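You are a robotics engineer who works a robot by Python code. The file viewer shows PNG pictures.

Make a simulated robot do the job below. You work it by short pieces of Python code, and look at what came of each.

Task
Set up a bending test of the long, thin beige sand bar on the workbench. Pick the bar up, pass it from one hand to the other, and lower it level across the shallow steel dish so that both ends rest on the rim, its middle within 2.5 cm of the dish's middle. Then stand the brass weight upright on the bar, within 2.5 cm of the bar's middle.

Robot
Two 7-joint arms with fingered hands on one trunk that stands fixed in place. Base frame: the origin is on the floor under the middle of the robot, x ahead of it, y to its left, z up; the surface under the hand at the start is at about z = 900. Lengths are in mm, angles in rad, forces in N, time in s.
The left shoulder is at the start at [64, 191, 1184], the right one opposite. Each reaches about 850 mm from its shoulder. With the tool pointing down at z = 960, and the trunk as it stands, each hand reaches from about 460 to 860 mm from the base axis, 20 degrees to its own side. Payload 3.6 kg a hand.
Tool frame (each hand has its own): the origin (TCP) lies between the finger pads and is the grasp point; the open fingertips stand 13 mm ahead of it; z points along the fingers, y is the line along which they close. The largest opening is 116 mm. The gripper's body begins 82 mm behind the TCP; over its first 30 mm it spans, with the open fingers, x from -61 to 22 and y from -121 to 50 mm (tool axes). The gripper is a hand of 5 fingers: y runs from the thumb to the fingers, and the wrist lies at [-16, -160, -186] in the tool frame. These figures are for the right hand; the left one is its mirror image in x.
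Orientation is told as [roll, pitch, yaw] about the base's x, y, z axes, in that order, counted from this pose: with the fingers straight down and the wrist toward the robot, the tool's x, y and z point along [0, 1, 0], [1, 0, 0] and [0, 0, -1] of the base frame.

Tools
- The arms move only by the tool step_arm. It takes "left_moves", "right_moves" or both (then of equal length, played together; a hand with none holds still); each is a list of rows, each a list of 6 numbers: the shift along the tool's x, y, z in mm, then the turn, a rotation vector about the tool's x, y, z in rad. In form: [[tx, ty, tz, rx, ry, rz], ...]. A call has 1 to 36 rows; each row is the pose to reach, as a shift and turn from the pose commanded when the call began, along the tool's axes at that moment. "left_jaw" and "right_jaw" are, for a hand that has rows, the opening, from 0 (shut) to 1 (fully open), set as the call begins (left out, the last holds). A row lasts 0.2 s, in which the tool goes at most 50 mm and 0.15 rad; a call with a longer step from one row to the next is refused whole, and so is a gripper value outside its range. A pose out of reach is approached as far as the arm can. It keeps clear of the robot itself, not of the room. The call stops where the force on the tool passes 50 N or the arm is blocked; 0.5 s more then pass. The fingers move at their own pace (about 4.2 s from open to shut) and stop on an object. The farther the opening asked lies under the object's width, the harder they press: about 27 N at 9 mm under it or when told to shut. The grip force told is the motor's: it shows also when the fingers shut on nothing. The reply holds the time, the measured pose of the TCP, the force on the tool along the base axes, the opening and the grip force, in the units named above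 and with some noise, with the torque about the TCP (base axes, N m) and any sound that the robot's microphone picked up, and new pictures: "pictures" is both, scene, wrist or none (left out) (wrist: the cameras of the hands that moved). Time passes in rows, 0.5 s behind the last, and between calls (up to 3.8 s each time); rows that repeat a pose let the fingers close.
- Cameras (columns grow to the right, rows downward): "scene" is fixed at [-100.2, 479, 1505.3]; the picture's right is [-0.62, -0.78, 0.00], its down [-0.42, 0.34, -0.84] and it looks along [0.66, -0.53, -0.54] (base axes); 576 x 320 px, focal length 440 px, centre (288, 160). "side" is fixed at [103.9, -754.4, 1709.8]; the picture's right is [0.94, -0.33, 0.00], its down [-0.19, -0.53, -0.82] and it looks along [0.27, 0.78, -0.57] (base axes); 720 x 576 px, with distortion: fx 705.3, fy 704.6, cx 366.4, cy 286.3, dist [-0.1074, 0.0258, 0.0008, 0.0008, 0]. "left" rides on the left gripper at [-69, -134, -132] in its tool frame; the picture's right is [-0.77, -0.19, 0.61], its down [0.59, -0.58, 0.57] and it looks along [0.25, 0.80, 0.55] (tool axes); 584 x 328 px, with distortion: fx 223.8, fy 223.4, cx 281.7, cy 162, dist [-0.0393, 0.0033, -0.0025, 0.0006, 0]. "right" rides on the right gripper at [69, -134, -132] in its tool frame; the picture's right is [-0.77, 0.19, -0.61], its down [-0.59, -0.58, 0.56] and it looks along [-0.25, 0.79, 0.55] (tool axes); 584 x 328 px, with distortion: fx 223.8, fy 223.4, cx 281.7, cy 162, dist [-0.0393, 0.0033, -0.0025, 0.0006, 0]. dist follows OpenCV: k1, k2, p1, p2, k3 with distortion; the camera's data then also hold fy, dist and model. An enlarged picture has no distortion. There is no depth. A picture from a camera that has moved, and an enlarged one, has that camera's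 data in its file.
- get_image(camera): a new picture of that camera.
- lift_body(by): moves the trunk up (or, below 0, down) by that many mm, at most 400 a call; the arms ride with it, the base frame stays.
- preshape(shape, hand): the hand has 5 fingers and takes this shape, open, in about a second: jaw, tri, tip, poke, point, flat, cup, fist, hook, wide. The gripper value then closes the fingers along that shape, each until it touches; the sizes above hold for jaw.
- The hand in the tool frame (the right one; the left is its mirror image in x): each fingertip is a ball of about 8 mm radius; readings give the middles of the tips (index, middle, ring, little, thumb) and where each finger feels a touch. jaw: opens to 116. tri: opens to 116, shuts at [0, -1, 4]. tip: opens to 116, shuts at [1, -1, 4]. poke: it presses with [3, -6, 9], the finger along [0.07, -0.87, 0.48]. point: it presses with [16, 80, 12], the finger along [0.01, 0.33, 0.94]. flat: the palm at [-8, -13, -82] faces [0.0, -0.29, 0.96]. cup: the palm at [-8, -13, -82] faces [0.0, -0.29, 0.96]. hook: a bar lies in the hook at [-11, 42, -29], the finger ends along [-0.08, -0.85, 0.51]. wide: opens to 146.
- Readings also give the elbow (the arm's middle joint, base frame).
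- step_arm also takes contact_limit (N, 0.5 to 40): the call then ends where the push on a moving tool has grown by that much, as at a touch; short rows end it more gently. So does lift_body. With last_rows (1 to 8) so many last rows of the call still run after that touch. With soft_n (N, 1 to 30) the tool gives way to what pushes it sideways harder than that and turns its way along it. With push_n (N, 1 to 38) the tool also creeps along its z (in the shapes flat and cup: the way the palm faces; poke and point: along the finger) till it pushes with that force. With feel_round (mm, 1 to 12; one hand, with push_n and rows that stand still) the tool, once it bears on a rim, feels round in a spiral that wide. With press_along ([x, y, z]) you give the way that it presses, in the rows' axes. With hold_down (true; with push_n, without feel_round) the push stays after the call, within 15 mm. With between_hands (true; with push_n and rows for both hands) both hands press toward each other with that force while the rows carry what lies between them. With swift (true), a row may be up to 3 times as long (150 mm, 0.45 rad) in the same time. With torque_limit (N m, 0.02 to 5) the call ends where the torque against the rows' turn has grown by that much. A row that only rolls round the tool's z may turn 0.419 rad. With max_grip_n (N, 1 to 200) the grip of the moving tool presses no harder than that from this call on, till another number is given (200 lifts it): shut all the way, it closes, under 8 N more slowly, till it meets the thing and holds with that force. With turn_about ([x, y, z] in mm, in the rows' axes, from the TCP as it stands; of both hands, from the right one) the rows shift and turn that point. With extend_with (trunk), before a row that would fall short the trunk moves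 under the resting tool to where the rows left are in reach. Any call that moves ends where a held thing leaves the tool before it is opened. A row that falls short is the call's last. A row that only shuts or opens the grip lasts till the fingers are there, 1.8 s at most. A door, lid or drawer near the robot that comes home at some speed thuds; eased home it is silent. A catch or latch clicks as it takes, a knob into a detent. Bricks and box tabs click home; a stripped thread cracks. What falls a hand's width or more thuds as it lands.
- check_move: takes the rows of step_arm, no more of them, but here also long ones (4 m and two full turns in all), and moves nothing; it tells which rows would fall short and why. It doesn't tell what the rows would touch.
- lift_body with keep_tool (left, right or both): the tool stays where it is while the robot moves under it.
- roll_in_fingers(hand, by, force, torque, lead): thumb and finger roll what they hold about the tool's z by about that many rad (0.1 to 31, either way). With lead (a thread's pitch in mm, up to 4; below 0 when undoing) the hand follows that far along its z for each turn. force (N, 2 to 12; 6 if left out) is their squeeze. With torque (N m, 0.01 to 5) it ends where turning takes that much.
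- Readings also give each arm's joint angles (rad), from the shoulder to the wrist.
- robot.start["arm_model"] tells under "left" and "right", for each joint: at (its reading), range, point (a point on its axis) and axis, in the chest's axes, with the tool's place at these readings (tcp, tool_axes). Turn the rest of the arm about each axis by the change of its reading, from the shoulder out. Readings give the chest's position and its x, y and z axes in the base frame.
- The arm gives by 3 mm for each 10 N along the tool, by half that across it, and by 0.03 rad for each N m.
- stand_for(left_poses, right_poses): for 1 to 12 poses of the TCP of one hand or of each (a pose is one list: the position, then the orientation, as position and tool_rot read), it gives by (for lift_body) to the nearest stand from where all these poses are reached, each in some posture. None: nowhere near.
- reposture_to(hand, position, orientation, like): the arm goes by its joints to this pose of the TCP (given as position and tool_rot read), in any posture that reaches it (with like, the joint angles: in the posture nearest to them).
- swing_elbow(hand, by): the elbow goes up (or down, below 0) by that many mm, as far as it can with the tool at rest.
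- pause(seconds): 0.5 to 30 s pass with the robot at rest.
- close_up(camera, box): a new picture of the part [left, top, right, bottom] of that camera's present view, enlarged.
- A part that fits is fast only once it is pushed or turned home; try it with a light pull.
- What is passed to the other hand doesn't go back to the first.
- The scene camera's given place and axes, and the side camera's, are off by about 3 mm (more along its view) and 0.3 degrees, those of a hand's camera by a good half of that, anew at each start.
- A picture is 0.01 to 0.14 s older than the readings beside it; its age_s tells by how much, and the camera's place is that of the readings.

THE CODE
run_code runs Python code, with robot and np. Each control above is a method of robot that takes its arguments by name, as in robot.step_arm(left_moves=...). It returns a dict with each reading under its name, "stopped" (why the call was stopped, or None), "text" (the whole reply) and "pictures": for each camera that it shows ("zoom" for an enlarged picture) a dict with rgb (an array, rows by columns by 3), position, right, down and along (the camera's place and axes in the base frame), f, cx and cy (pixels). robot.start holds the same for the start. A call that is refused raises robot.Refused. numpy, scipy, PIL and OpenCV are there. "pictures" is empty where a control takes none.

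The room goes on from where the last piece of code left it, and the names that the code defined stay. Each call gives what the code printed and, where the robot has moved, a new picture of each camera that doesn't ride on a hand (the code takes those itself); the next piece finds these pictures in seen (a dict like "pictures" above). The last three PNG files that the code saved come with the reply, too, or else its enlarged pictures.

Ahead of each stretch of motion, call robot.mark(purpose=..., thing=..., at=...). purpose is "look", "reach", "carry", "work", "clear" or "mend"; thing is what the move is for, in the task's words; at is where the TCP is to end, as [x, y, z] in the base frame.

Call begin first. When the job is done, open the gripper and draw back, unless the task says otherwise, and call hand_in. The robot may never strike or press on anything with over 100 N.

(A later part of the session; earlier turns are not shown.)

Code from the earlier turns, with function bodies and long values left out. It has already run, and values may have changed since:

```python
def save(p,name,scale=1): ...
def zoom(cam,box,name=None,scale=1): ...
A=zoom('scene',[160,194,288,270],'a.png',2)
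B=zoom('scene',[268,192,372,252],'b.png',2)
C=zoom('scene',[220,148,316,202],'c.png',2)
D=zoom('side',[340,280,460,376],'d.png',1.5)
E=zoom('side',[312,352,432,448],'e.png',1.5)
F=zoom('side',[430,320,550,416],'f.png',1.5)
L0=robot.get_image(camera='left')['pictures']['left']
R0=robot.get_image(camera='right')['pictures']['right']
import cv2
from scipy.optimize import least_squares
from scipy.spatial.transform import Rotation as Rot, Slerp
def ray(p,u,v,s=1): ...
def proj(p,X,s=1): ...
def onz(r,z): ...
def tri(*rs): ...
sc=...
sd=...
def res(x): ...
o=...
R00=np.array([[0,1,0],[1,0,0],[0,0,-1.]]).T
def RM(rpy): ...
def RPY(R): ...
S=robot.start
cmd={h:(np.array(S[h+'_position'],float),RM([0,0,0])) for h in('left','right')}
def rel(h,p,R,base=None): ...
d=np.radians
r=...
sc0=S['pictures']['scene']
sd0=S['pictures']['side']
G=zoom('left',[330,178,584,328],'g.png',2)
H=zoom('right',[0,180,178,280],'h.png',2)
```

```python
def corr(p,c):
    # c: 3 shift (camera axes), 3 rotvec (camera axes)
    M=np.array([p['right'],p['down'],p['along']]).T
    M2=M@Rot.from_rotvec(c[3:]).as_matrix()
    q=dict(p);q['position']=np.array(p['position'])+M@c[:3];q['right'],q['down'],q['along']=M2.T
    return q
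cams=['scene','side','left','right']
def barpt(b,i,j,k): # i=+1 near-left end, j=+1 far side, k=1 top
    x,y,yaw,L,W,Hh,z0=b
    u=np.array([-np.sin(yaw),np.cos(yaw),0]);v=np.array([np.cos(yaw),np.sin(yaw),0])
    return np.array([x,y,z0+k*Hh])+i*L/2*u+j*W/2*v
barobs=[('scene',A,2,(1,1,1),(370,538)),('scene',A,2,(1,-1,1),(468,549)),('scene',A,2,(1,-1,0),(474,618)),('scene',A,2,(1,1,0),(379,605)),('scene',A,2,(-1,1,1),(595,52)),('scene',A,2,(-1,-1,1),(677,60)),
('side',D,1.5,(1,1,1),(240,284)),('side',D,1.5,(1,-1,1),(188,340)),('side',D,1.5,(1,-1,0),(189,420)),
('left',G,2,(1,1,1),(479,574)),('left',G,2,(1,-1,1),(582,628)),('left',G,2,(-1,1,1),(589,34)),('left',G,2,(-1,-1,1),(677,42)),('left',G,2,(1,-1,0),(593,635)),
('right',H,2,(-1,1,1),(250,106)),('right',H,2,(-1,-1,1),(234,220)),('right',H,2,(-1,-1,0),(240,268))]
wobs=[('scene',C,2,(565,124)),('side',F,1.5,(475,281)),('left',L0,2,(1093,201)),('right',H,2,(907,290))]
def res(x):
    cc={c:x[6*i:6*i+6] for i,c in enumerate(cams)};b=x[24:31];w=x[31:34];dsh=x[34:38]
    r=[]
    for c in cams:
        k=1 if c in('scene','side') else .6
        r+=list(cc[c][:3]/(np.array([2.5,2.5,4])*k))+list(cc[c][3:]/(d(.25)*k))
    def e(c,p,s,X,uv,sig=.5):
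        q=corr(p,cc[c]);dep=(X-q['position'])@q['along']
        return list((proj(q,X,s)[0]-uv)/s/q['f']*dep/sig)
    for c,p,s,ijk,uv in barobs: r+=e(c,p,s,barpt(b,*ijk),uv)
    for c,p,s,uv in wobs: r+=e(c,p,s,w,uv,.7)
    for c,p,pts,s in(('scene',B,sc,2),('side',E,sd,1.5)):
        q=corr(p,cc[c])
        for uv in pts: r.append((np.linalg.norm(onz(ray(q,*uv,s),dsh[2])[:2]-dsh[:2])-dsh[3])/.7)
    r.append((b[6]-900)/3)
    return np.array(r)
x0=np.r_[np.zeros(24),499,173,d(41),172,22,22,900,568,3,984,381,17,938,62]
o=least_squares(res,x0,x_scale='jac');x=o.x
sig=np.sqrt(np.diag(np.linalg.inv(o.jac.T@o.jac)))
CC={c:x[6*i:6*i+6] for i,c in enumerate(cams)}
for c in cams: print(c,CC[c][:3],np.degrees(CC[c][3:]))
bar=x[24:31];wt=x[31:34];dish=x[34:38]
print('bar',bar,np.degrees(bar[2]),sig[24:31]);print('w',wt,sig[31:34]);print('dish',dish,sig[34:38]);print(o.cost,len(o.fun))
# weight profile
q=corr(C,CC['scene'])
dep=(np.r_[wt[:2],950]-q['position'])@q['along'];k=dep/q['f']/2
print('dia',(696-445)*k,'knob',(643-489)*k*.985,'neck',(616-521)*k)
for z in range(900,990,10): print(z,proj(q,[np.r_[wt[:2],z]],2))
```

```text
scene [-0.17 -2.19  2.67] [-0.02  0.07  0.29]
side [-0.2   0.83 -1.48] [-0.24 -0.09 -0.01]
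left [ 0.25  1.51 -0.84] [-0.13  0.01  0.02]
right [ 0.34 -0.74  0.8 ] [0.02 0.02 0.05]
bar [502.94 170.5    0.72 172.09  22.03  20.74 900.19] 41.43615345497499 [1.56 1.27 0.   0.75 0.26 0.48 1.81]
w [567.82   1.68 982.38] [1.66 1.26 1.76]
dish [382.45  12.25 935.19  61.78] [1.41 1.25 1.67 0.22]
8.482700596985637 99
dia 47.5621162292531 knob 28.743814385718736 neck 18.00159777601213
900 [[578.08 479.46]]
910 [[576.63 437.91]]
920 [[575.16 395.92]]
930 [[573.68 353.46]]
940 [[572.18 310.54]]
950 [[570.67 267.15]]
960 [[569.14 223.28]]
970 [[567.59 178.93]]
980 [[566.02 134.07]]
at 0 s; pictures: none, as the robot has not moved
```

```python
from scipy.special import comb
AM=S['arm_model']
last=S
def fk(h,q,st=None):
    st=st or last;m=AM[h];T=np.eye(4);pts=[]
    for i in range(7):
        a=np.array(m['axis'][i]);p=np.array(m['point'][i])
        pts.append((T@np.r_[p,1])[:3])
        Rr=Rot.from_rotvec(a/np.linalg.norm(a)*(q[i]-m['at'][i])).as_matrix()
        Ti=np.eye(4);Ti[:3,:3]=Rr;Ti[:3,3]=p-Rr@p;T=T@Ti
    Cx=np.array(st['chest axes']).T;cp=np.array(st['chest position'])
    return cp+Cx@(T@np.r_[m['tcp'],1])[:3],Cx@T[:3,:3]@np.array(m['tool_axes']).T,np.array(pts)@Cx.T+cp
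def ik(h,p,R,q0,ez=None):
    lo,hi=np.array(AM[h]['range']).T
    def f(q):
        P,Rr,pts=fk(h,q)
        r=np.r_[P-p,300*Rot.from_matrix(Rr@R.T).as_rotvec(),(q-q0)*1.]
        return r if ez is None else np.r_[r,(pts[3][2]-ez)*.05]
    o=least_squares(f,np.clip(q0,lo+1e-3,hi-1e-3),bounds=(lo,hi));return o.x,np.linalg.norm(o.fun[:6])
for h,p,yw in(('right',[465,214,917],41),('right',[400,80,1060],90),('left',[496,80,1060],-90),('left',[420,12,952],-90),('left',[568,2,945],-60),('left',[382,12,1002],-90)):
    q0=np.array(S[h+'_joint angles'])
    for ez in(None,900):
        q,e=ik(h,np.array(p),RM([0,0,d(yw)]),q0,ez);print(h,p,ez,q,round(e,1),fk(h,q)[2][3])
def bez(P,t):
    P=np.array(P,float);n=len(P)-1
    return sum(comb(n,i)*t**i*(1-t)**(n-i)*P[i] for i in range(n+1))
def ease(n,a=.3):
    t=(np.arange(n)+.5)/n;v=np.minimum(1,np.minimum(t,1-t)/a);v=np.sin(v*np.pi/2)
    return np.cumsum(v)/v.sum()
def path(ctrl,n,a=.3):
    # ctrl rows: x,y,z,roll,pitch,yaw(deg)
    ts=np.linspace(0,1,400);P=np.array([bez(ctrl,t) for t in ts])
    ds=np.linalg.norm(np.diff(P,axis=0)*[1,1,1,5,5,5],axis=1);s=np.r_[0,np.cumsum(ds)];s/=max(s[-1],1e-9)
    out=[bez(ctrl,np.interp(e,s,ts)) for e in ease(n,a)]
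    return [(o[:3],RM(d(o[3:]))) for o in out]
def now(h): return np.r_[cmd[h][0],np.degrees(RPY(cmd[h][1]))]
def rows(h,poses): return [rel(h,p,R) for p,R in poses]
def steps(h,poses):
    ps=[cmd[h]]+list(poses)
    return max(np.linalg.norm(b[0]-a[0]) for a,b in zip(ps,ps[1:])),max(Rot.from_matrix(a[1].T@b[1]).magnitude() for a,b in zip(ps,ps[1:]))
def go(left=None,right=None,**kw):
    global last
    if left: kw['left_moves']=rows('left',left)
    if right: kw['right_moves']=rows('right',right)
    r=robot.step_arm(**kw);last=r
    for h,ps in(('left',left),('right',right)):
        if ps: cmd[h]=ps[-1] if not r['stopped'] else (np.array(r[h+'_position'],float),RM(r[h+'_tool_rot']))
    print(r['text']);return r
def handpts(h,pose,gap=58):
    g=gap/2+8;P=[]
    def seg(a,b,r,n=5):
        for t in np.linspace(0,1,n):P.append(np.r_[np.array(a)*(1-t)+np.array(b)*t,r])
    for xk,xt,zt in((13,9,5),(-8,-10,4),(-30,-28,0),(-50,-44,-19)):
        seg((xk,20,-90),(xk,g*.5+38,-48),11);seg((xk,g*.5+38,-48),(xt,g,zt),9)
    for x in(2,-18,-39): seg((x,10,-100),(x,-90,-135),22,7)
    seg((3,-50,-95),(0,-g*.5-38,-50),18);seg((0,-g*.5-38,-50),(0,-g,4),11)
    seg((-16,-100,-145),(-16,-160,-186),48);seg((69,-134,-132),(75,-155,-147),24,2)
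    P=np.array(P)
    if h=='left':P[:,0]*=-1
    return P[:,:3]@pose[1].T+pose[0],P[:,3]
def clear(a,b): return (np.linalg.norm(a[0][:,None]-b[0][None],axis=2)-a[1][:,None]-b[1][None]).min()
yawb=np.degrees(bar[2]);u=np.array([-np.sin(bar[2]),np.cos(bar[2])])
gR=bar[:2]+55*u;print(gR)
p1=path([now('right'),[520,100,1090,0,0,25],[*gR,1010,0,0,yawb],[*gR,955,0,0,yawb]],14)
print(steps('right',p1),[round(clear(handpts('right',p,100),handpts('left',cmd['left'],116))) for p in p1])
print(robot.check_move(right_moves=rows('right',p1))['text'])
q=np.array(S['right_joint angles'])
for p in p1:
    q,e=ik('right',p[0],p[1],q);print(p[0],fk('right',q)[2][3],q)
```

```text
right [465, 214, 917] None [ 0.95  0.12 -0.89  1.82  0.32 -1.41  0.66] 0.0 [ 305.42 -162.66  984.66]
right [465, 214, 917] 900 [ 0.62 -0.26 -0.57  1.8   0.01 -1.49  0.12] 0.0 [206.32 -78.75 927.29]
right [400, 80, 1060] None [ 0.97  0.25 -0.22  2.01  1.3  -1.81 -0.24] 0.0 [ 322.86 -213.49 1006.99]
right [400, 80, 1060] 900 [ 0.94  0.06 -0.08  2.01  1.16 -2.01 -0.31] 0.2 [ 309.27 -161.38  989.58]
left [496, 80, 1060] None [ 0.97  0.49  0.06  1.64  1.47 -1.95 -0.68] 0.0 [ 321.59  291.06 1034.49]
left [496, 80, 1060] 900 [ 0.97  0.43  0.11  1.64  1.42 -2.01 -0.68] 0.4 [ 323.64  276.84 1029.21]
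left [420, 12, 952] None [ 0.65  0.44 -0.18  1.98  1.36 -1.69 -0.6 ] 0.0 [250.45 297.45 955.02]
left [420, 12, 952] 900 [ 0.63  0.14  0.05  1.98  1.14 -2.01 -0.71] 0.0 [242.82 213.55 926.86]
left [568, 2, 945] None [ 0.81  0.43 -0.27  1.69  1.03 -1.39 -0.34] 0.0 [289.64 280.58 985.17]
left [568, 2, 945] 900 [ 0.78  0.06  0.1   1.68  0.69 -1.7  -0.61] 0.1 [276.07 180.46 952.83]
left [382, 12, 1002] None [ 0.7   0.47 -0.13  2.15  1.45 -1.76 -0.39] 0.0 [262.63 301.32 967.58]
left [382, 12, 1002] 900 [ 0.69  0.23  0.02  2.15  1.32 -2.01 -0.44] 0.1 [259.39 238.15 942.91]
[466.54 211.73]
(np.float64(34.488218999343374), 0.0722838836087817) [170, 158, 141, 121, 104, 89, 78, 73, 74, 70, 51, 42, 47, 52]
every row is in reach
right fingertips at the last pose, as now bent (base frame): [[509.0, 262.0, 950.0], [521.0, 248.0, 950.0], [533.0, 235.0, 955.0], [544.0, 223.0, 975.0], [415.0, 167.0, 951.0]]
[ 585.51  -82.87 1109.46] [ 348.52 -280.38 1081.78] [ 1.14  0.54 -0.33  1.96  0.5  -1.95  0.75]
[ 579.48  -66.22 1107.38] [ 350.15 -272.98 1079.97] [ 1.15  0.51 -0.34  1.97  0.5  -1.95  0.75]
[ 570.29  -41.17 1103.54] [ 352.18 -261.58 1077.02] [ 1.15  0.48 -0.37  1.99  0.51 -1.95  0.75]
[ 559.11  -11.33 1097.78] [ 353.84 -247.71 1073.11] [ 1.16  0.43 -0.41  2.    0.51 -1.93  0.75]
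[ 547.41   19.24 1090.41] [ 354.58 -233.35 1068.59] [ 1.16  0.39 -0.44  2.01  0.51 -1.91  0.75]
[ 535.6    49.43 1081.49] [ 354.26 -219.2  1063.51] [ 1.16  0.35 -0.49  2.01  0.51 -1.88  0.74]
[ 523.72   79.13 1070.83] [ 352.84 -205.5  1057.82] [ 1.16  0.3  -0.53  2.    0.5  -1.85  0.74]
[ 511.8   108.22 1058.2 ] [ 350.28 -192.45 1051.43] [ 1.15  0.26 -0.58  1.99  0.49 -1.8   0.73]
[ 499.94  136.47 1043.21] [ 346.54 -180.31 1044.22] [ 1.14  0.22 -0.63  1.96  0.48 -1.75  0.71]
[ 488.31  163.49 1025.21] [ 341.51 -169.47 1035.92] [ 1.12  0.18 -0.68  1.94  0.47 -1.68  0.69]
[ 477.64  187.57 1003.78] [ 335.17 -160.94 1026.33] [ 1.1   0.15 -0.74  1.9   0.45 -1.61  0.68]
[470.   204.34 981.09] [ 328.27 -156.7  1016.19] [ 1.07  0.13 -0.79  1.87  0.42 -1.55  0.66]
[466.84 211.11 962.27] [ 322.4  -157.18 1007.5 ] [ 1.04  0.12 -0.83  1.86  0.4  -1.5   0.66]
[466.54 211.73 955.  ] [ 320.06 -158.5  1004.01] [ 1.03  0.12 -0.84  1.85  0.39 -1.48  0.66]
at 0 s; pictures: scene, side
```

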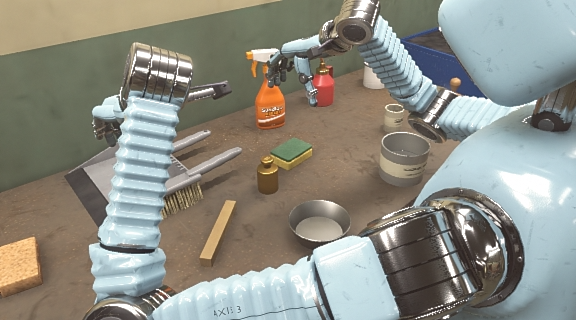

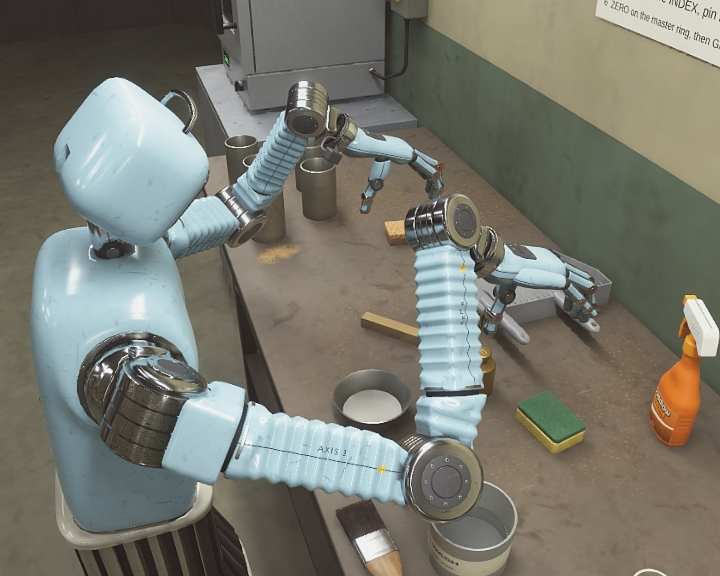

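```python
robot.mark(purpose='reach',thing='sand bar',at=[float(gR[0]),float(gR[1]),916.5])
r=go(right=p1,right_jaw=0.45,pictures='wrist')
R1=r['pictures']['right'];save(R1,'r.png',2)
c=proj(R1,[barpt(bar,i,j,k) for i in(1,-1) for j in(1,-1) for k in(0,1)]);print(c)
J=zoom('right',[130,150,446,328],'j.png',2)
```

```text
clock: 3.3
left_position: [531.4, 276.1, 1121.7]
left_tool_rot: [0.001, 0.002, -0.001]
left_wrist_force: [-0.2, -0.7, -0.4]
left_moment: [-0.01, 0.02, 0.03]
left_finger_gap: 115.8
left_grip_force: 0.0
left_shape: jaw
left_fingertips: [[-8.7, 65.6, 4.8], [9.9, 66.1, 5.1], [27.7, 66.3, -0.2], [43.7, 65.6, -19.6], [-0.3, -67.1, 3.9]]
left_joint angles: [0.803, 0.929, 0.134, 2.114, 0.871, -1.885, 0.531]
left_elbow: [253.3, 417.0, 1073.7]
right_position: [464.7, 214.2, 955.5]
right_tool_rot: [-0.003, 0.003, 0.726]
right_wrist_force: [-0.6, -0.2, 0.4]
right_moment: [-0.01, -0.01, -0.05]
right_finger_gap: 52.3
right_grip_force: 0.1
right_shape: jaw
right_fingertips: [[9.6, 33.7, 5.4], [-9.9, 33.9, 4.2], [-27.3, 35.0, 0.5], [-44.3, 38.1, -16.0], [0.2, -35.4, 5.5]]
right_joint angles: [1.159, 0.227, -0.972, 1.852, 0.492, -1.401, 0.826]
right_elbow: [345.9, -176.6, 1046.8]
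right joints allow a turn about the tool's z of: [0.873, -1.571]
trunk travel left (down, up): [-374.0, 388.0]
chest position: [30.3, 1.2, 1180.8]
chest axes: [[0.9952, -0.0001, -0.0974], [0.0, 1.0, -0.0003], [0.0974, 0.0003, 0.9952]]
[[226.91 206.83]
 [236.9  197.38]
 [218.16 223.65]
 [228.44 214.43]
 [342.94 281.61]
 [356.36 277.01]
 [343.27 300.17]
 [357.61 296.15]]
at 3 s; pictures: scene, side, r.png, j.png
```

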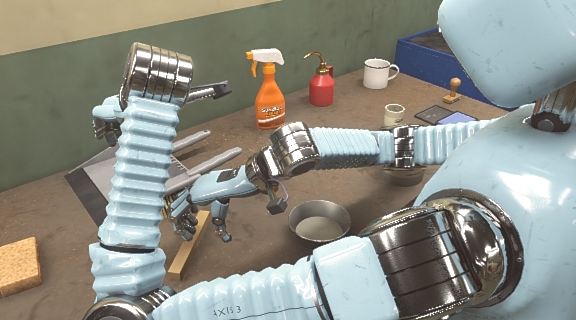

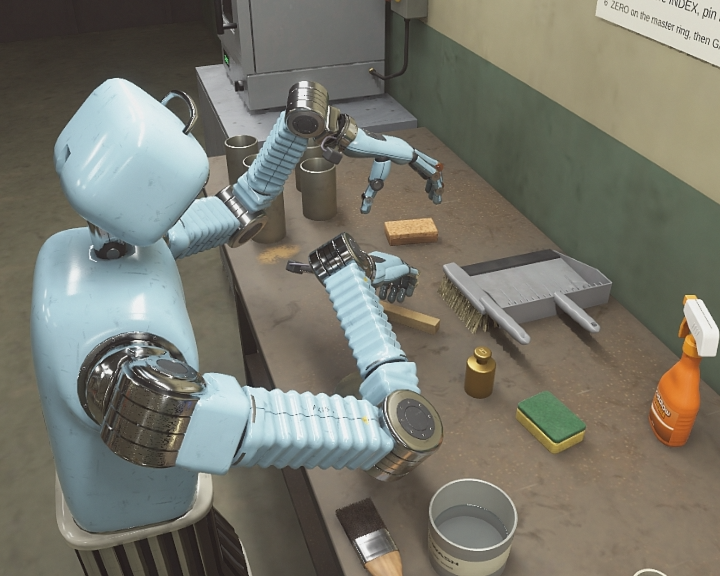

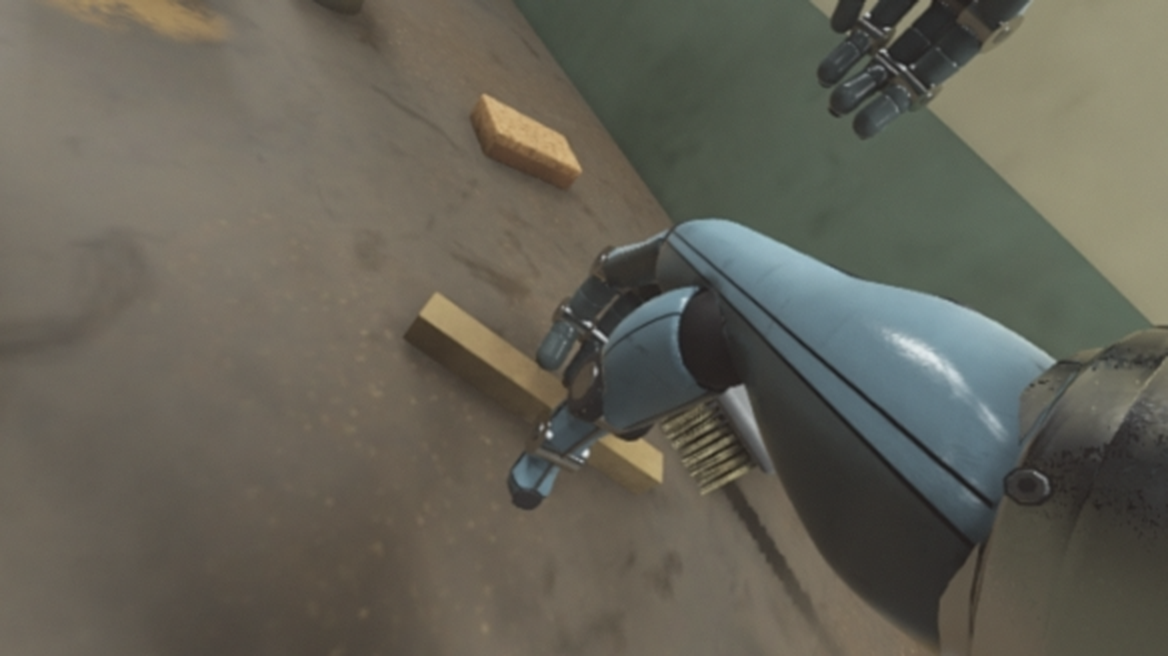

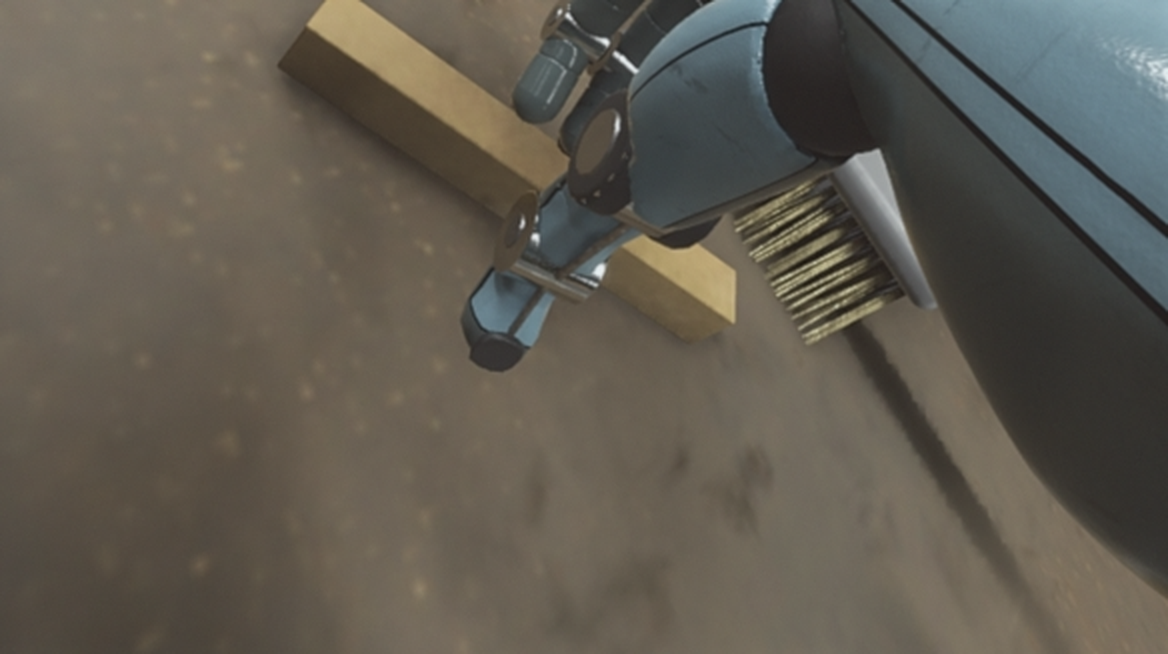

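```python
J=zoom('right',[160,130,374,250],'j.png',2)
K=zoom('scene',[130,195,290,285],'k.png',2)
M_=zoom('left',[270,160,570,328],'m.png',2)
print(J['position'],J['along'],R1['position'],R1['along'])
```

```text
[ 318.9  176.8 1088.4] [ 0.76  0.34 -0.56] [ 318.9  176.8 1088.4] [ 0.76  0.34 -0.56]
at 3 s; pictures: j.png, k.png, m.png
```

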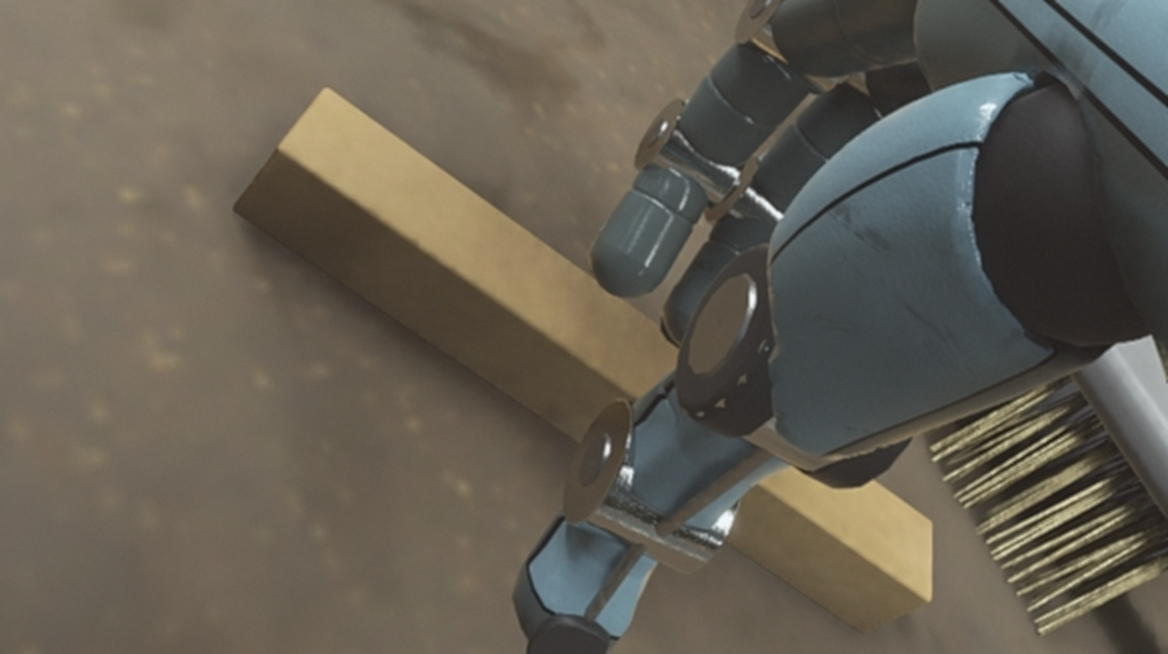

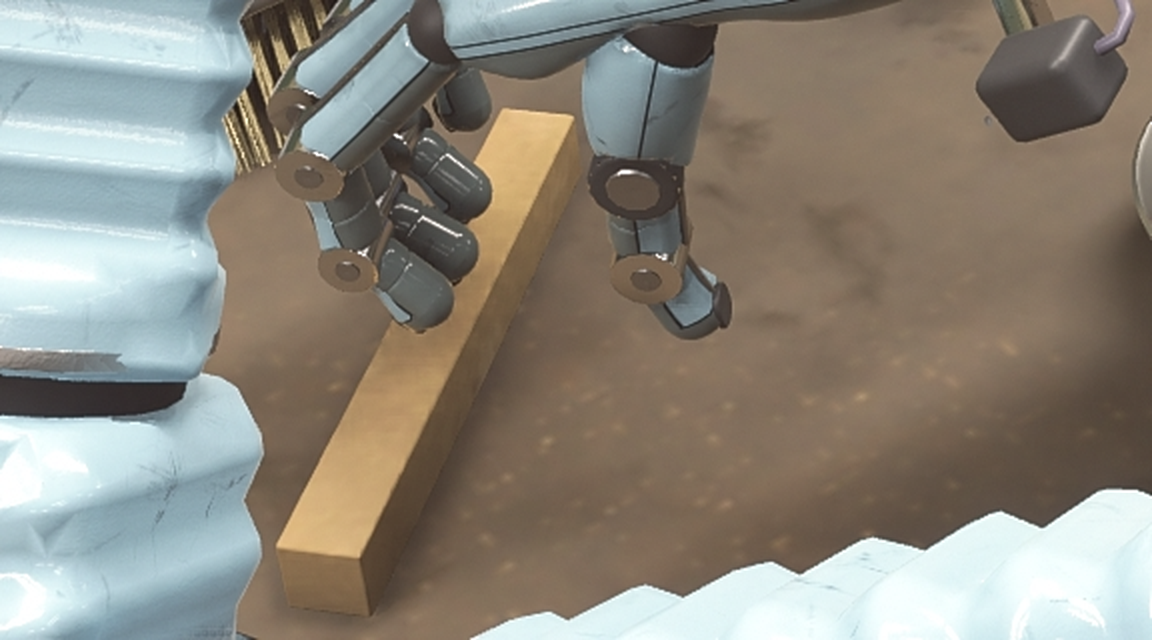

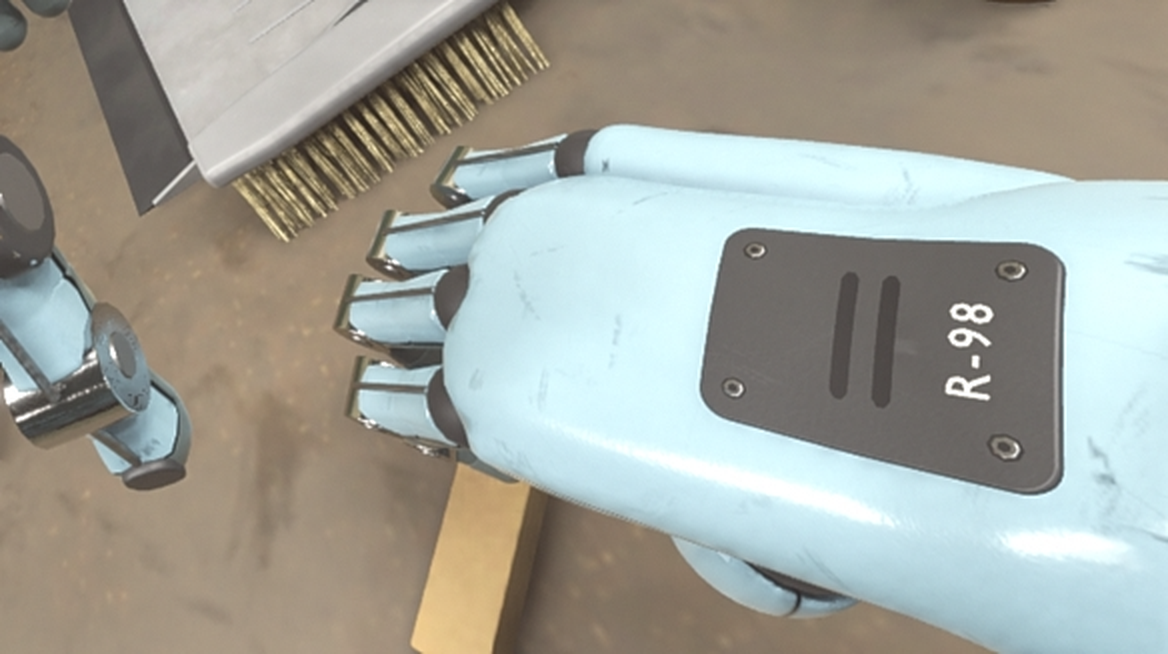

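```python
barobs2=[('right',J,2,(1,1,1),(327,87)),('right',J,2,(1,-1,1),(278,149)),('right',J,2,(1,-1,0),(233,209)),('right',J,2,(-1,1,1),(932,522)),('right',J,2,(-1,-1,1),(931,599)),('right',J,2,(-1,-1,0),(866,634)),
('scene',K,2,(1,1,1),(276,548)),('scene',K,2,(1,-1,1),(361,557)),('scene',K,2,(1,-1,0),(371,615)),('scene',K,2,(1,1,0),(289,606)),('scene',K,2,(-1,1,1),(502,109)),('scene',K,2,(-1,-1,1),(574,115)),('left',M_,2,(1,1,1),(411,645))]
def res2(x):
    r=list(res(x[:38]));cc={c:x[6*i:6*i+6] for i,c in enumerate(cams)}
    b=np.r_[x[38:41],x[27:31]]
    for c,p,s,ijk,uv in barobs2:
        q=corr(p,cc[c]);X=barpt(b,*ijk);dep=(X-q['position'])@q['along']
        r+=list((proj(q,X,s)[0]-uv)/s/q['f']*dep/.5)
    return np.array(r)
o=least_squares(res2,np.r_[x[:38],500,230,d(41)],x_scale='jac');x2=o.x
CC={c:x2[6*i:6*i+6] for i,c in enumerate(cams)}
for c in cams: print(c,CC[c][:3],np.degrees(CC[c][3:]))
bar2=np.r_[x2[38:41],x2[27:31]];wt=x2[31:34];dish=x2[34:38]
print(bar2,np.degrees(bar2[2]),wt,dish,o.cost,o.fun[-26:])
F2=zoom('side',[430,320,550,416],'f.png',1.5)
B2=zoom('scene',[268,192,372,252],'b.png',2)
```

```text
scene [-0.33 -2.47 -0.38] [-0.08  0.12  0.32]
side [-1.25  0.99 -1.41] [-0.19 -0.16  0.06]
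left [-0.13  3.07 -2.23] [-0.17  0.03  0.06]
right [-0.22  0.11 -2.07] [-0.04 -0.02  0.2 ]
[505.98 232.73   0.73 171.81  21.99  20.85 901.27] 41.84896105115085 [565.25   2.91 982.94] [380.03  13.55 936.01  61.79] 16.613822051728505 [-0.32  0.35  0.18  0.14  0.09  0.39  0.02 -0.34  0.16  0.91  0.01 -0.2  -0.54 -0.29 -0.67  0.48  0.06  0.61 -0.72 -0.21 -0.32 -0.16 -0.16  0.71
  1.51 -0.38]
at 3 s; pictures: f.png, b.png
```

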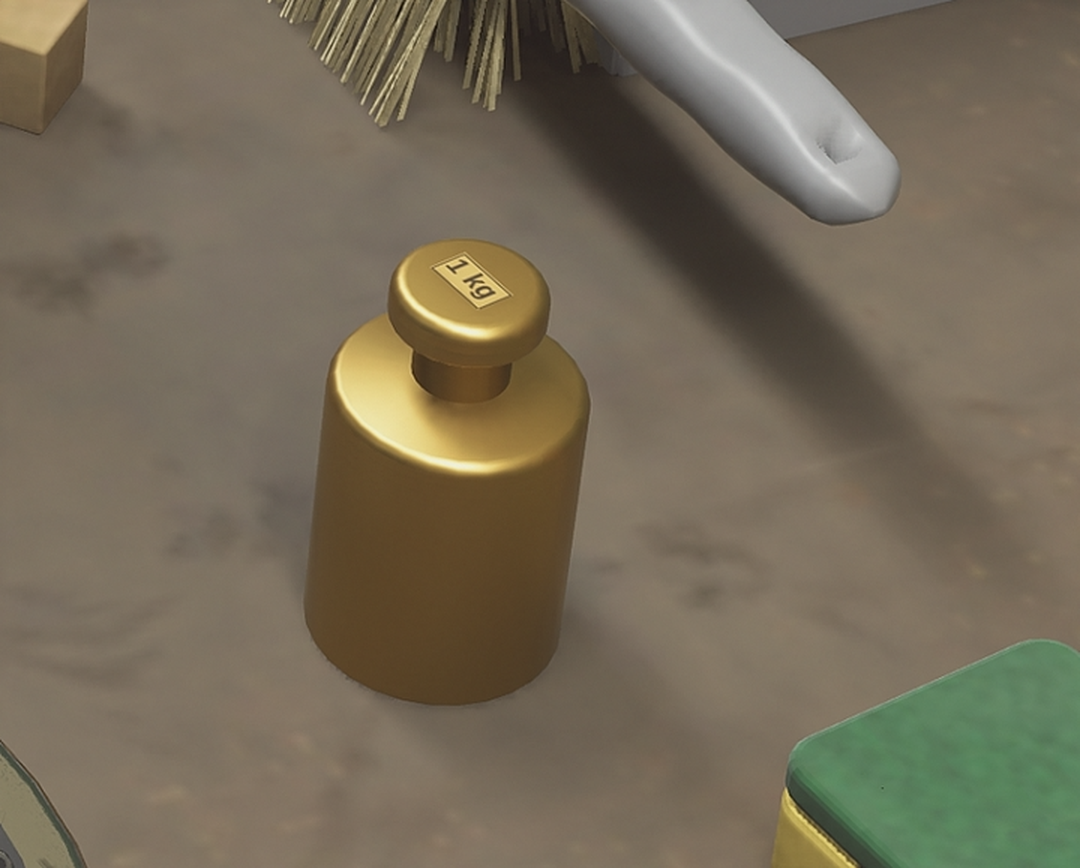

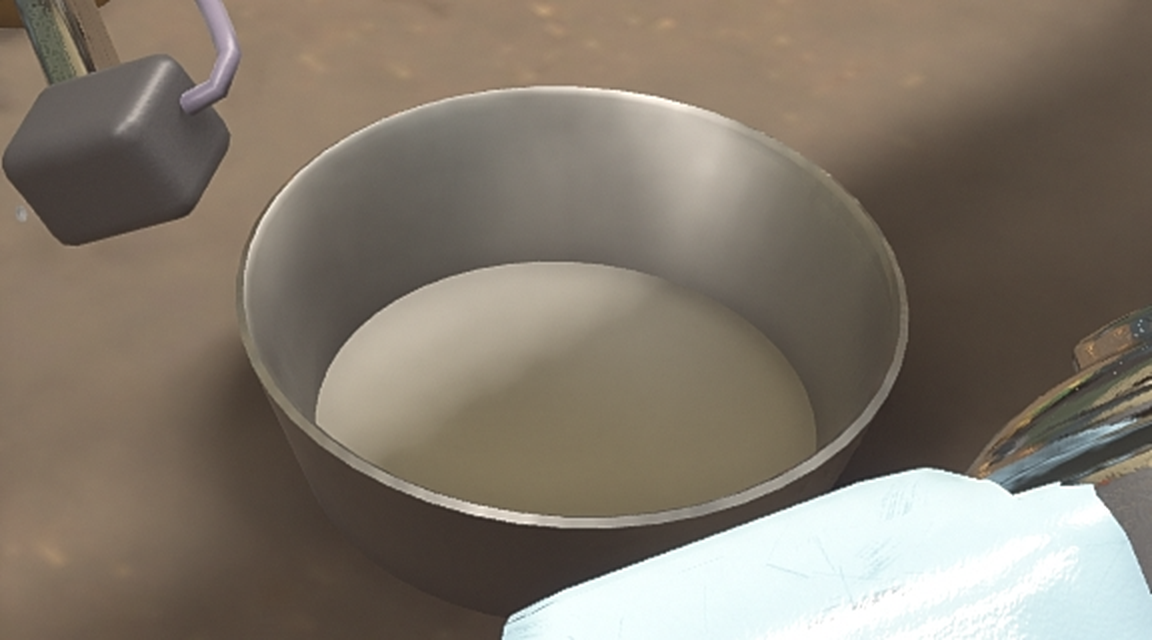

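```python
def sync(h,r=None):
    r=r or last;cmd[h]=(np.array(r[h+'_position'],float),RM(r[h+'_tool_rot']))
sync('right');sync('left')
yawb=np.degrees(bar2[2]);u=np.array([-np.sin(bar2[2]),np.cos(bar2[2])])
gR=bar2[:2]+55*u;print(gR)
p2=path([now('right'),[*gR,958,0,0,yawb],[*gR,952,0,0,yawb],[*gR,918,0,0,yawb]],8)
print(steps('right',p2),[round(clear(handpts('right',p,52),handpts('left',cmd['left'],116))) for p in p2])
for p in p2: print(p[0])
ck=robot.check_move(right_moves=rows('right',p2))['text'];print(ck)
if 'every row' in ck and min(clear(handpts('right',p,52),handpts('left',cmd['left'],116)) for p in p2)>15:
    robot.mark(purpose='reach',thing='sand bar',at=[float(gR[0]),float(gR[1]),918])
    r=go(right=p2)
    J=zoom('right',[160,130,374,250],'j.png',2)
    K=zoom('scene',[130,195,290,285],'k.png',2)
    print(proj(corr(J,CC['right']),[barpt(bar2,1,1,1),barpt(bar2,1,-1,1),barpt(bar2,1,-1,0)],2))
```

```text
[469.28 273.7 ]
(np.float64(13.90016611656756), 0.0014230550769338678) [46, 40, 33, 29, 31, 43, 54, 56]
[465.04 218.65 955.67]
[465.93 230.17 955.97]
[467.   244.03 955.79]
[468.06 257.77 954.07]
[468.96 269.48 947.21]
[469.25 273.33 934.03]
[469.28 273.69 922.47]
[469.28 273.7  918.  ]
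every row is in reach
right fingertips at the last pose, as now bent (base frame): [[489.0, 301.0, 913.0], [502.0, 287.0, 914.0], [514.0, 275.0, 918.0], [528.0, 264.0, 934.0], [444.0, 248.0, 913.0]]
clock: 5.9
left_position: [531.5, 276.2, 1121.5]
left_tool_rot: [0.001, 0.002, -0.001]
left_wrist_force: [0.4, -0.6, -0.1]
left_moment: [-0.02, 0.01, -0.02]
left_finger_gap: 115.8
left_grip_force: 0.1
left_shape: jaw
left_fingertips: [[-8.7, 65.6, 4.8], [9.9, 66.1, 5.1], [27.7, 66.3, -0.2], [43.7, 65.6, -19.6], [-0.3, -67.1, 3.9]]
left_joint angles: [0.803, 0.929, 0.134, 2.114, 0.871, -1.885, 0.531]
left_elbow: [253.3, 417.0, 1073.7]
right_position: [469.8, 272.0, 918.5]
right_tool_rot: [0.002, -0.002, 0.727]
right_wrist_force: [0.3, 0.3, -0.9]
right_moment: [-0.01, -0.03, 0.0]
right_finger_gap: 53.0
right_grip_force: 0.0
right_shape: jaw
right_fingertips: [[9.6, 33.7, 5.4], [-9.9, 33.9, 4.2], [-27.3, 35.0, 0.5], [-44.3, 38.1, -16.0], [0.2, -35.4, 5.5]]
right_touch: [-, [-10.8, 27.2, 4.2], -, -, -]
right_joint angles: [1.166, 0.068, -1.04, 1.616, 0.396, -1.286, 0.838]
right_elbow: [334.5, -126.3, 1036.3]
right joints allow a turn about the tool's z of: [0.698, -1.222]
trunk travel left (down, up): [-374.0, 388.0]
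chest position: [30.4, 1.3, 1180.7]
chest axes: [[0.9952, -0.0001, -0.0975], [0.0, 1.0, -0.0004], [0.0975, 0.0004, 0.9952]]
[[532.27 224.75]
 [493.15 314.04]
 [424.51 379.3 ]]
at 6 s; pictures: scene, side, j.png, k.png
```

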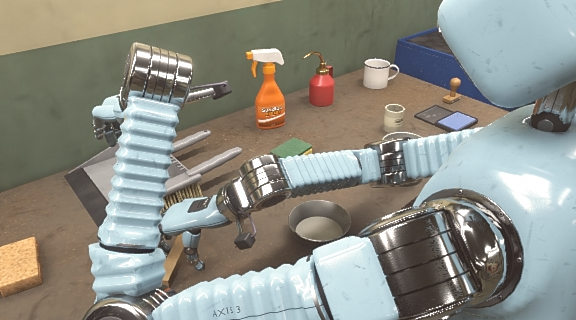

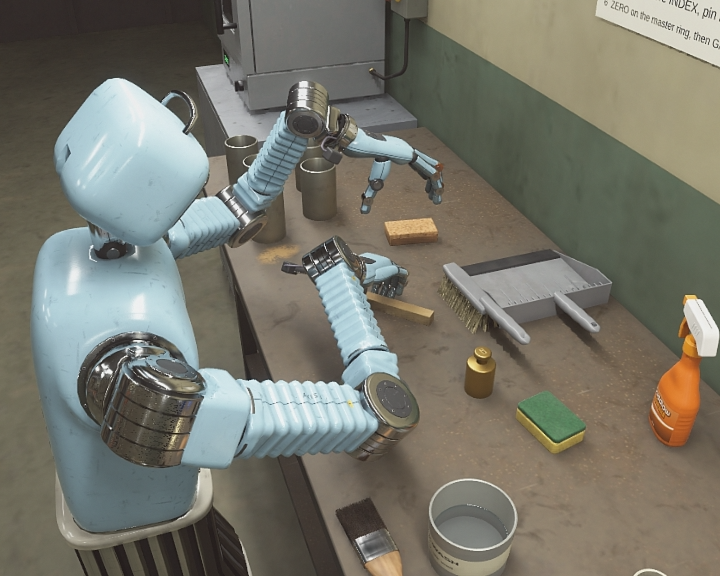

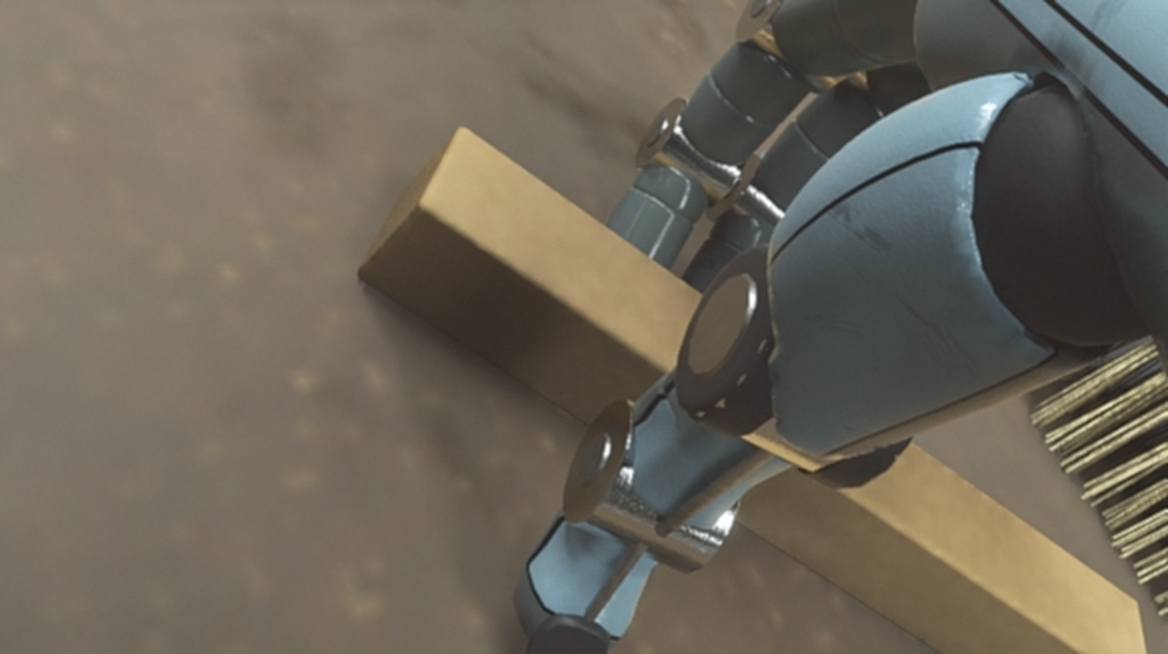

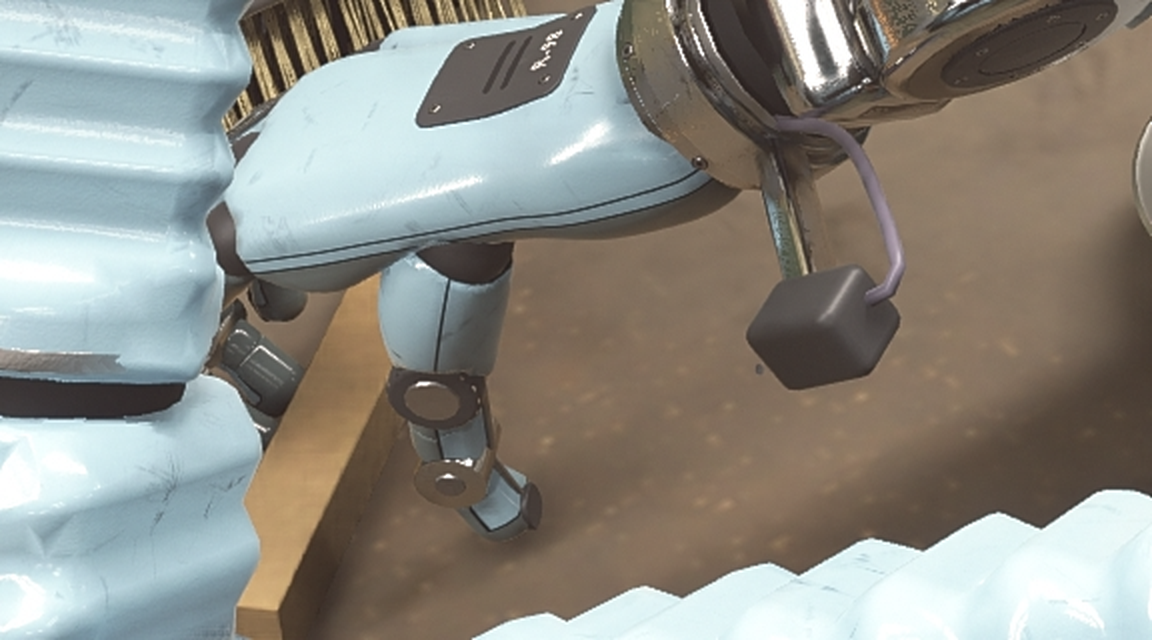

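```python
J2=zoom('right',[160,130,410,270],'j.png',2)
J3=zoom('right',[160,130,374,250])
print(np.abs(J3['rgb'].astype(float)-J['rgb']).mean())
save(J3,'j3.png',2)
D2=zoom('side',[340,260,460,356],'d.png',1.5)
def fitbar(obs,b0,free=(0,1,2)):
    def f(v):
        b=b0.copy();b[list(free)]=v;r=[]
        for c,p,s,ijk,uv in obs:
            q=corr(p,CC[c]);X=barpt(b,*ijk);dep=(X-q['position'])@q['along']
            r+=list((proj(q,X,s)[0]-uv)/s/q['f']*dep)
        return r
    o=least_squares(f,b0[list(free)],x_scale='jac');b=b0.copy();b[list(free)]=o.x
    print(b,np.degrees(b[2]),o.fun);return b
bar3=fitbar([('right',J,2,(1,1,1),(461,125)),('right',J,2,(1,-1,1),(419,206)),('right',J,2,(1,-1,0),(358,274)),('right',J,2,(-1,1,1),(1138,601)),('scene',K,2,(1,-1,1),(278,611))],bar2)
```

```text
1.2911779285883849
[503.68 255.53   0.75 171.81  21.99  20.85 901.27] 43.1006786507688 [ 0.23 -0.95  0.18 -1.19 -0.1  -0.85  0.49 -0.07  2.04 -0.52]
at 6 s; pictures: j.png, j3.png, d.png
```

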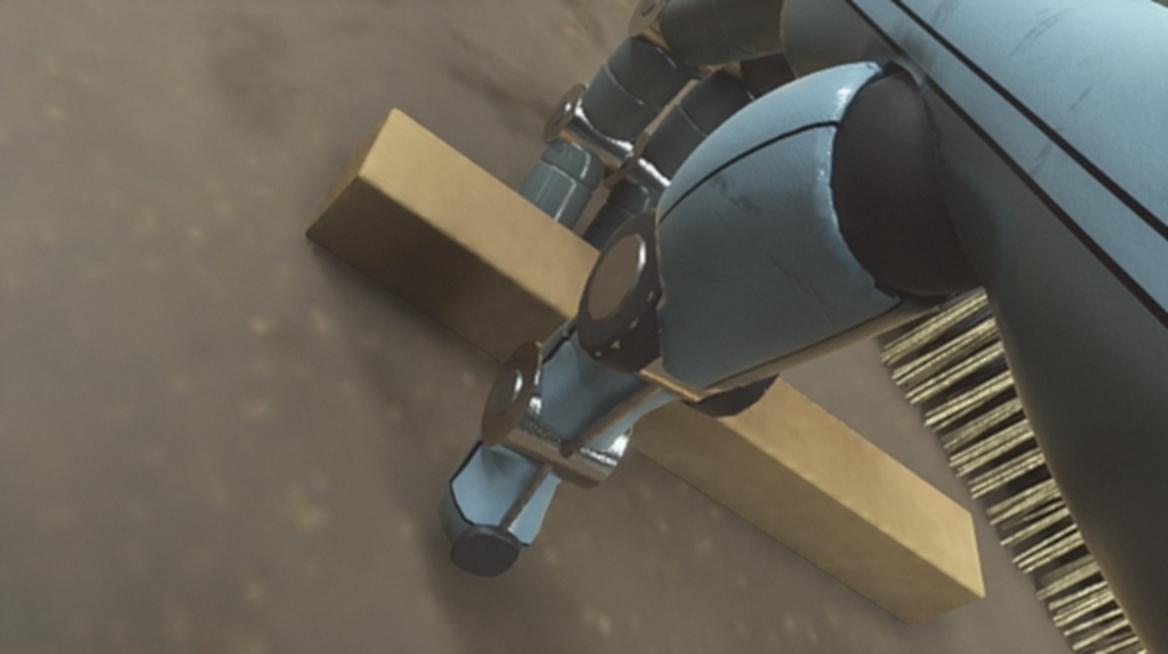

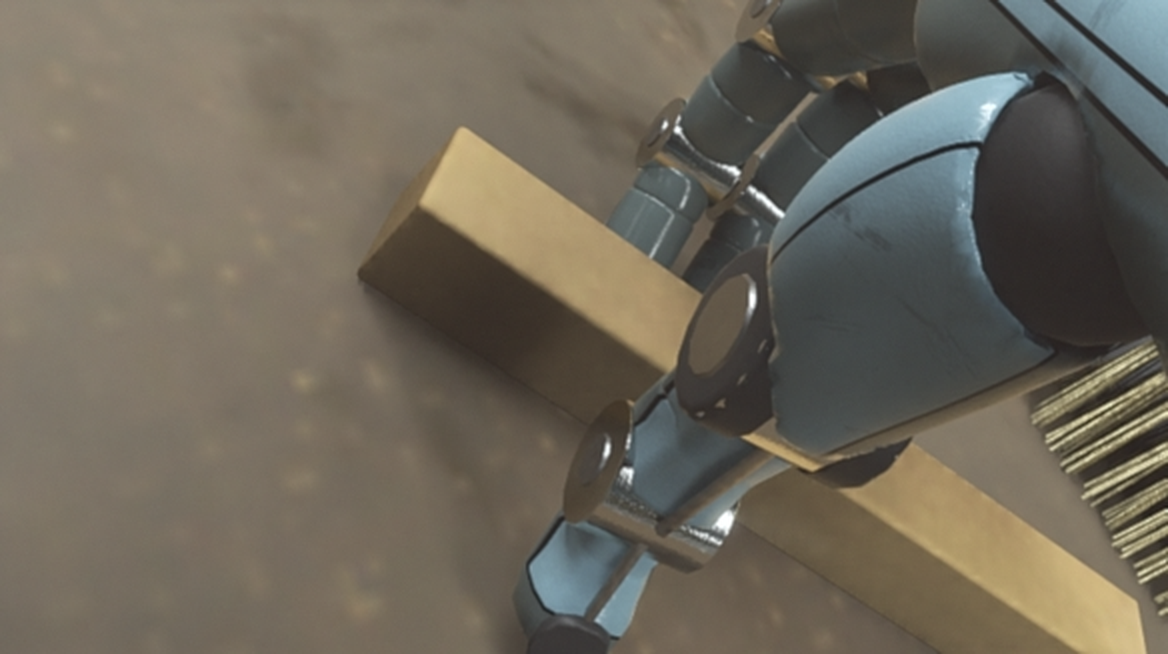

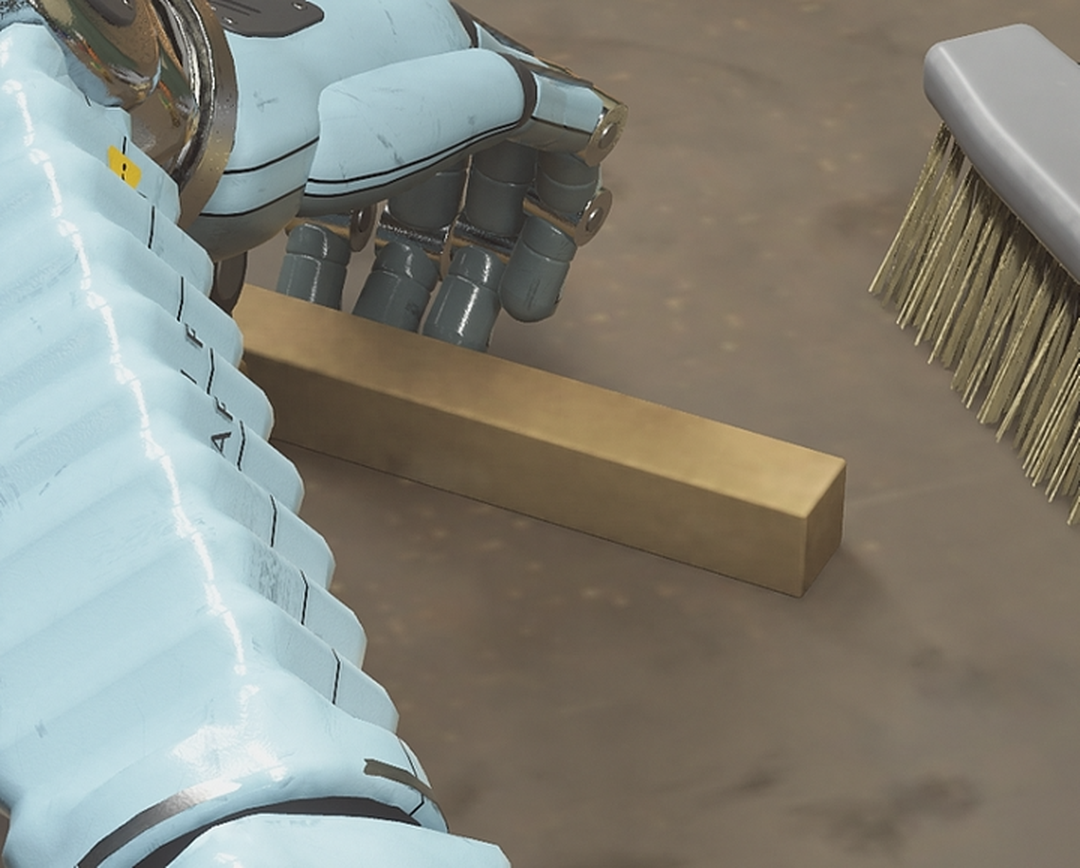

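```python
BL,BW,BH=171.8,22.0,21.0
def corner(ijk): return np.array([ijk[0]*BL/2,ijk[1]*BW/2,-(ijk[2]-.5)*BH]) # bar frame like a tool frame (z down)
def fit6(obs,v0):
    def f(v):
        R=RM(v[3:]);r=[]
        for c,p,s,ijk,uv in obs:
            q=corr(p,CC[c]);X=v[:3]+R@corner(ijk);dep=(X-q['position'])@q['along']
            r+=list((proj(q,X,s)[0]-uv)/s/q['f']*dep)
        return r
    o=least_squares(f,v0,x_scale='jac');print(o.x[:3],np.degrees(o.x[3:]),'res',o.fun);return o.x
ob=[('right',J2,2,(1,1,1),(395,107)),('right',J2,2,(1,-1,1),(357,175)),('right',J2,2,(1,-1,0),(305,235)),('right',J2,2,(-1,1,1),(971,514)),('right',J2,2,(-1,-1,1),(984,596)),('right',J2,2,(-1,-1,0),(910,625)),
('side',D2,1.5,(-1,1,1),(846,461)),('side',D2,1.5,(-1,-1,1),(806,517)),('side',D2,1.5,(-1,-1,0),(801,598)),('side',D2,1.5,(-1,1,0),(841,541)),('scene',K,2,(1,-1,1),(278,611))]
v=fit6(ob,[504,255,912,0,0,.75])
sync('right');print(cmd['right'][1].T@(v[:3]-cmd['right'][0]))
```

```text
[504.35 256.27 910.88] [-0.63 -0.37 42.96] res [-0.62 -0.75 -0.31 -0.86 -0.31 -0.89  0.63 -1.1   0.78 -0.45  1.07 -0.55  0.35  0.77 -0.12  1.02  0.16  0.99  0.57  0.84  1.13  0.74]
[-34.73  15.35   7.58]
at 6 s; pictures: none, as the robot has not moved
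```

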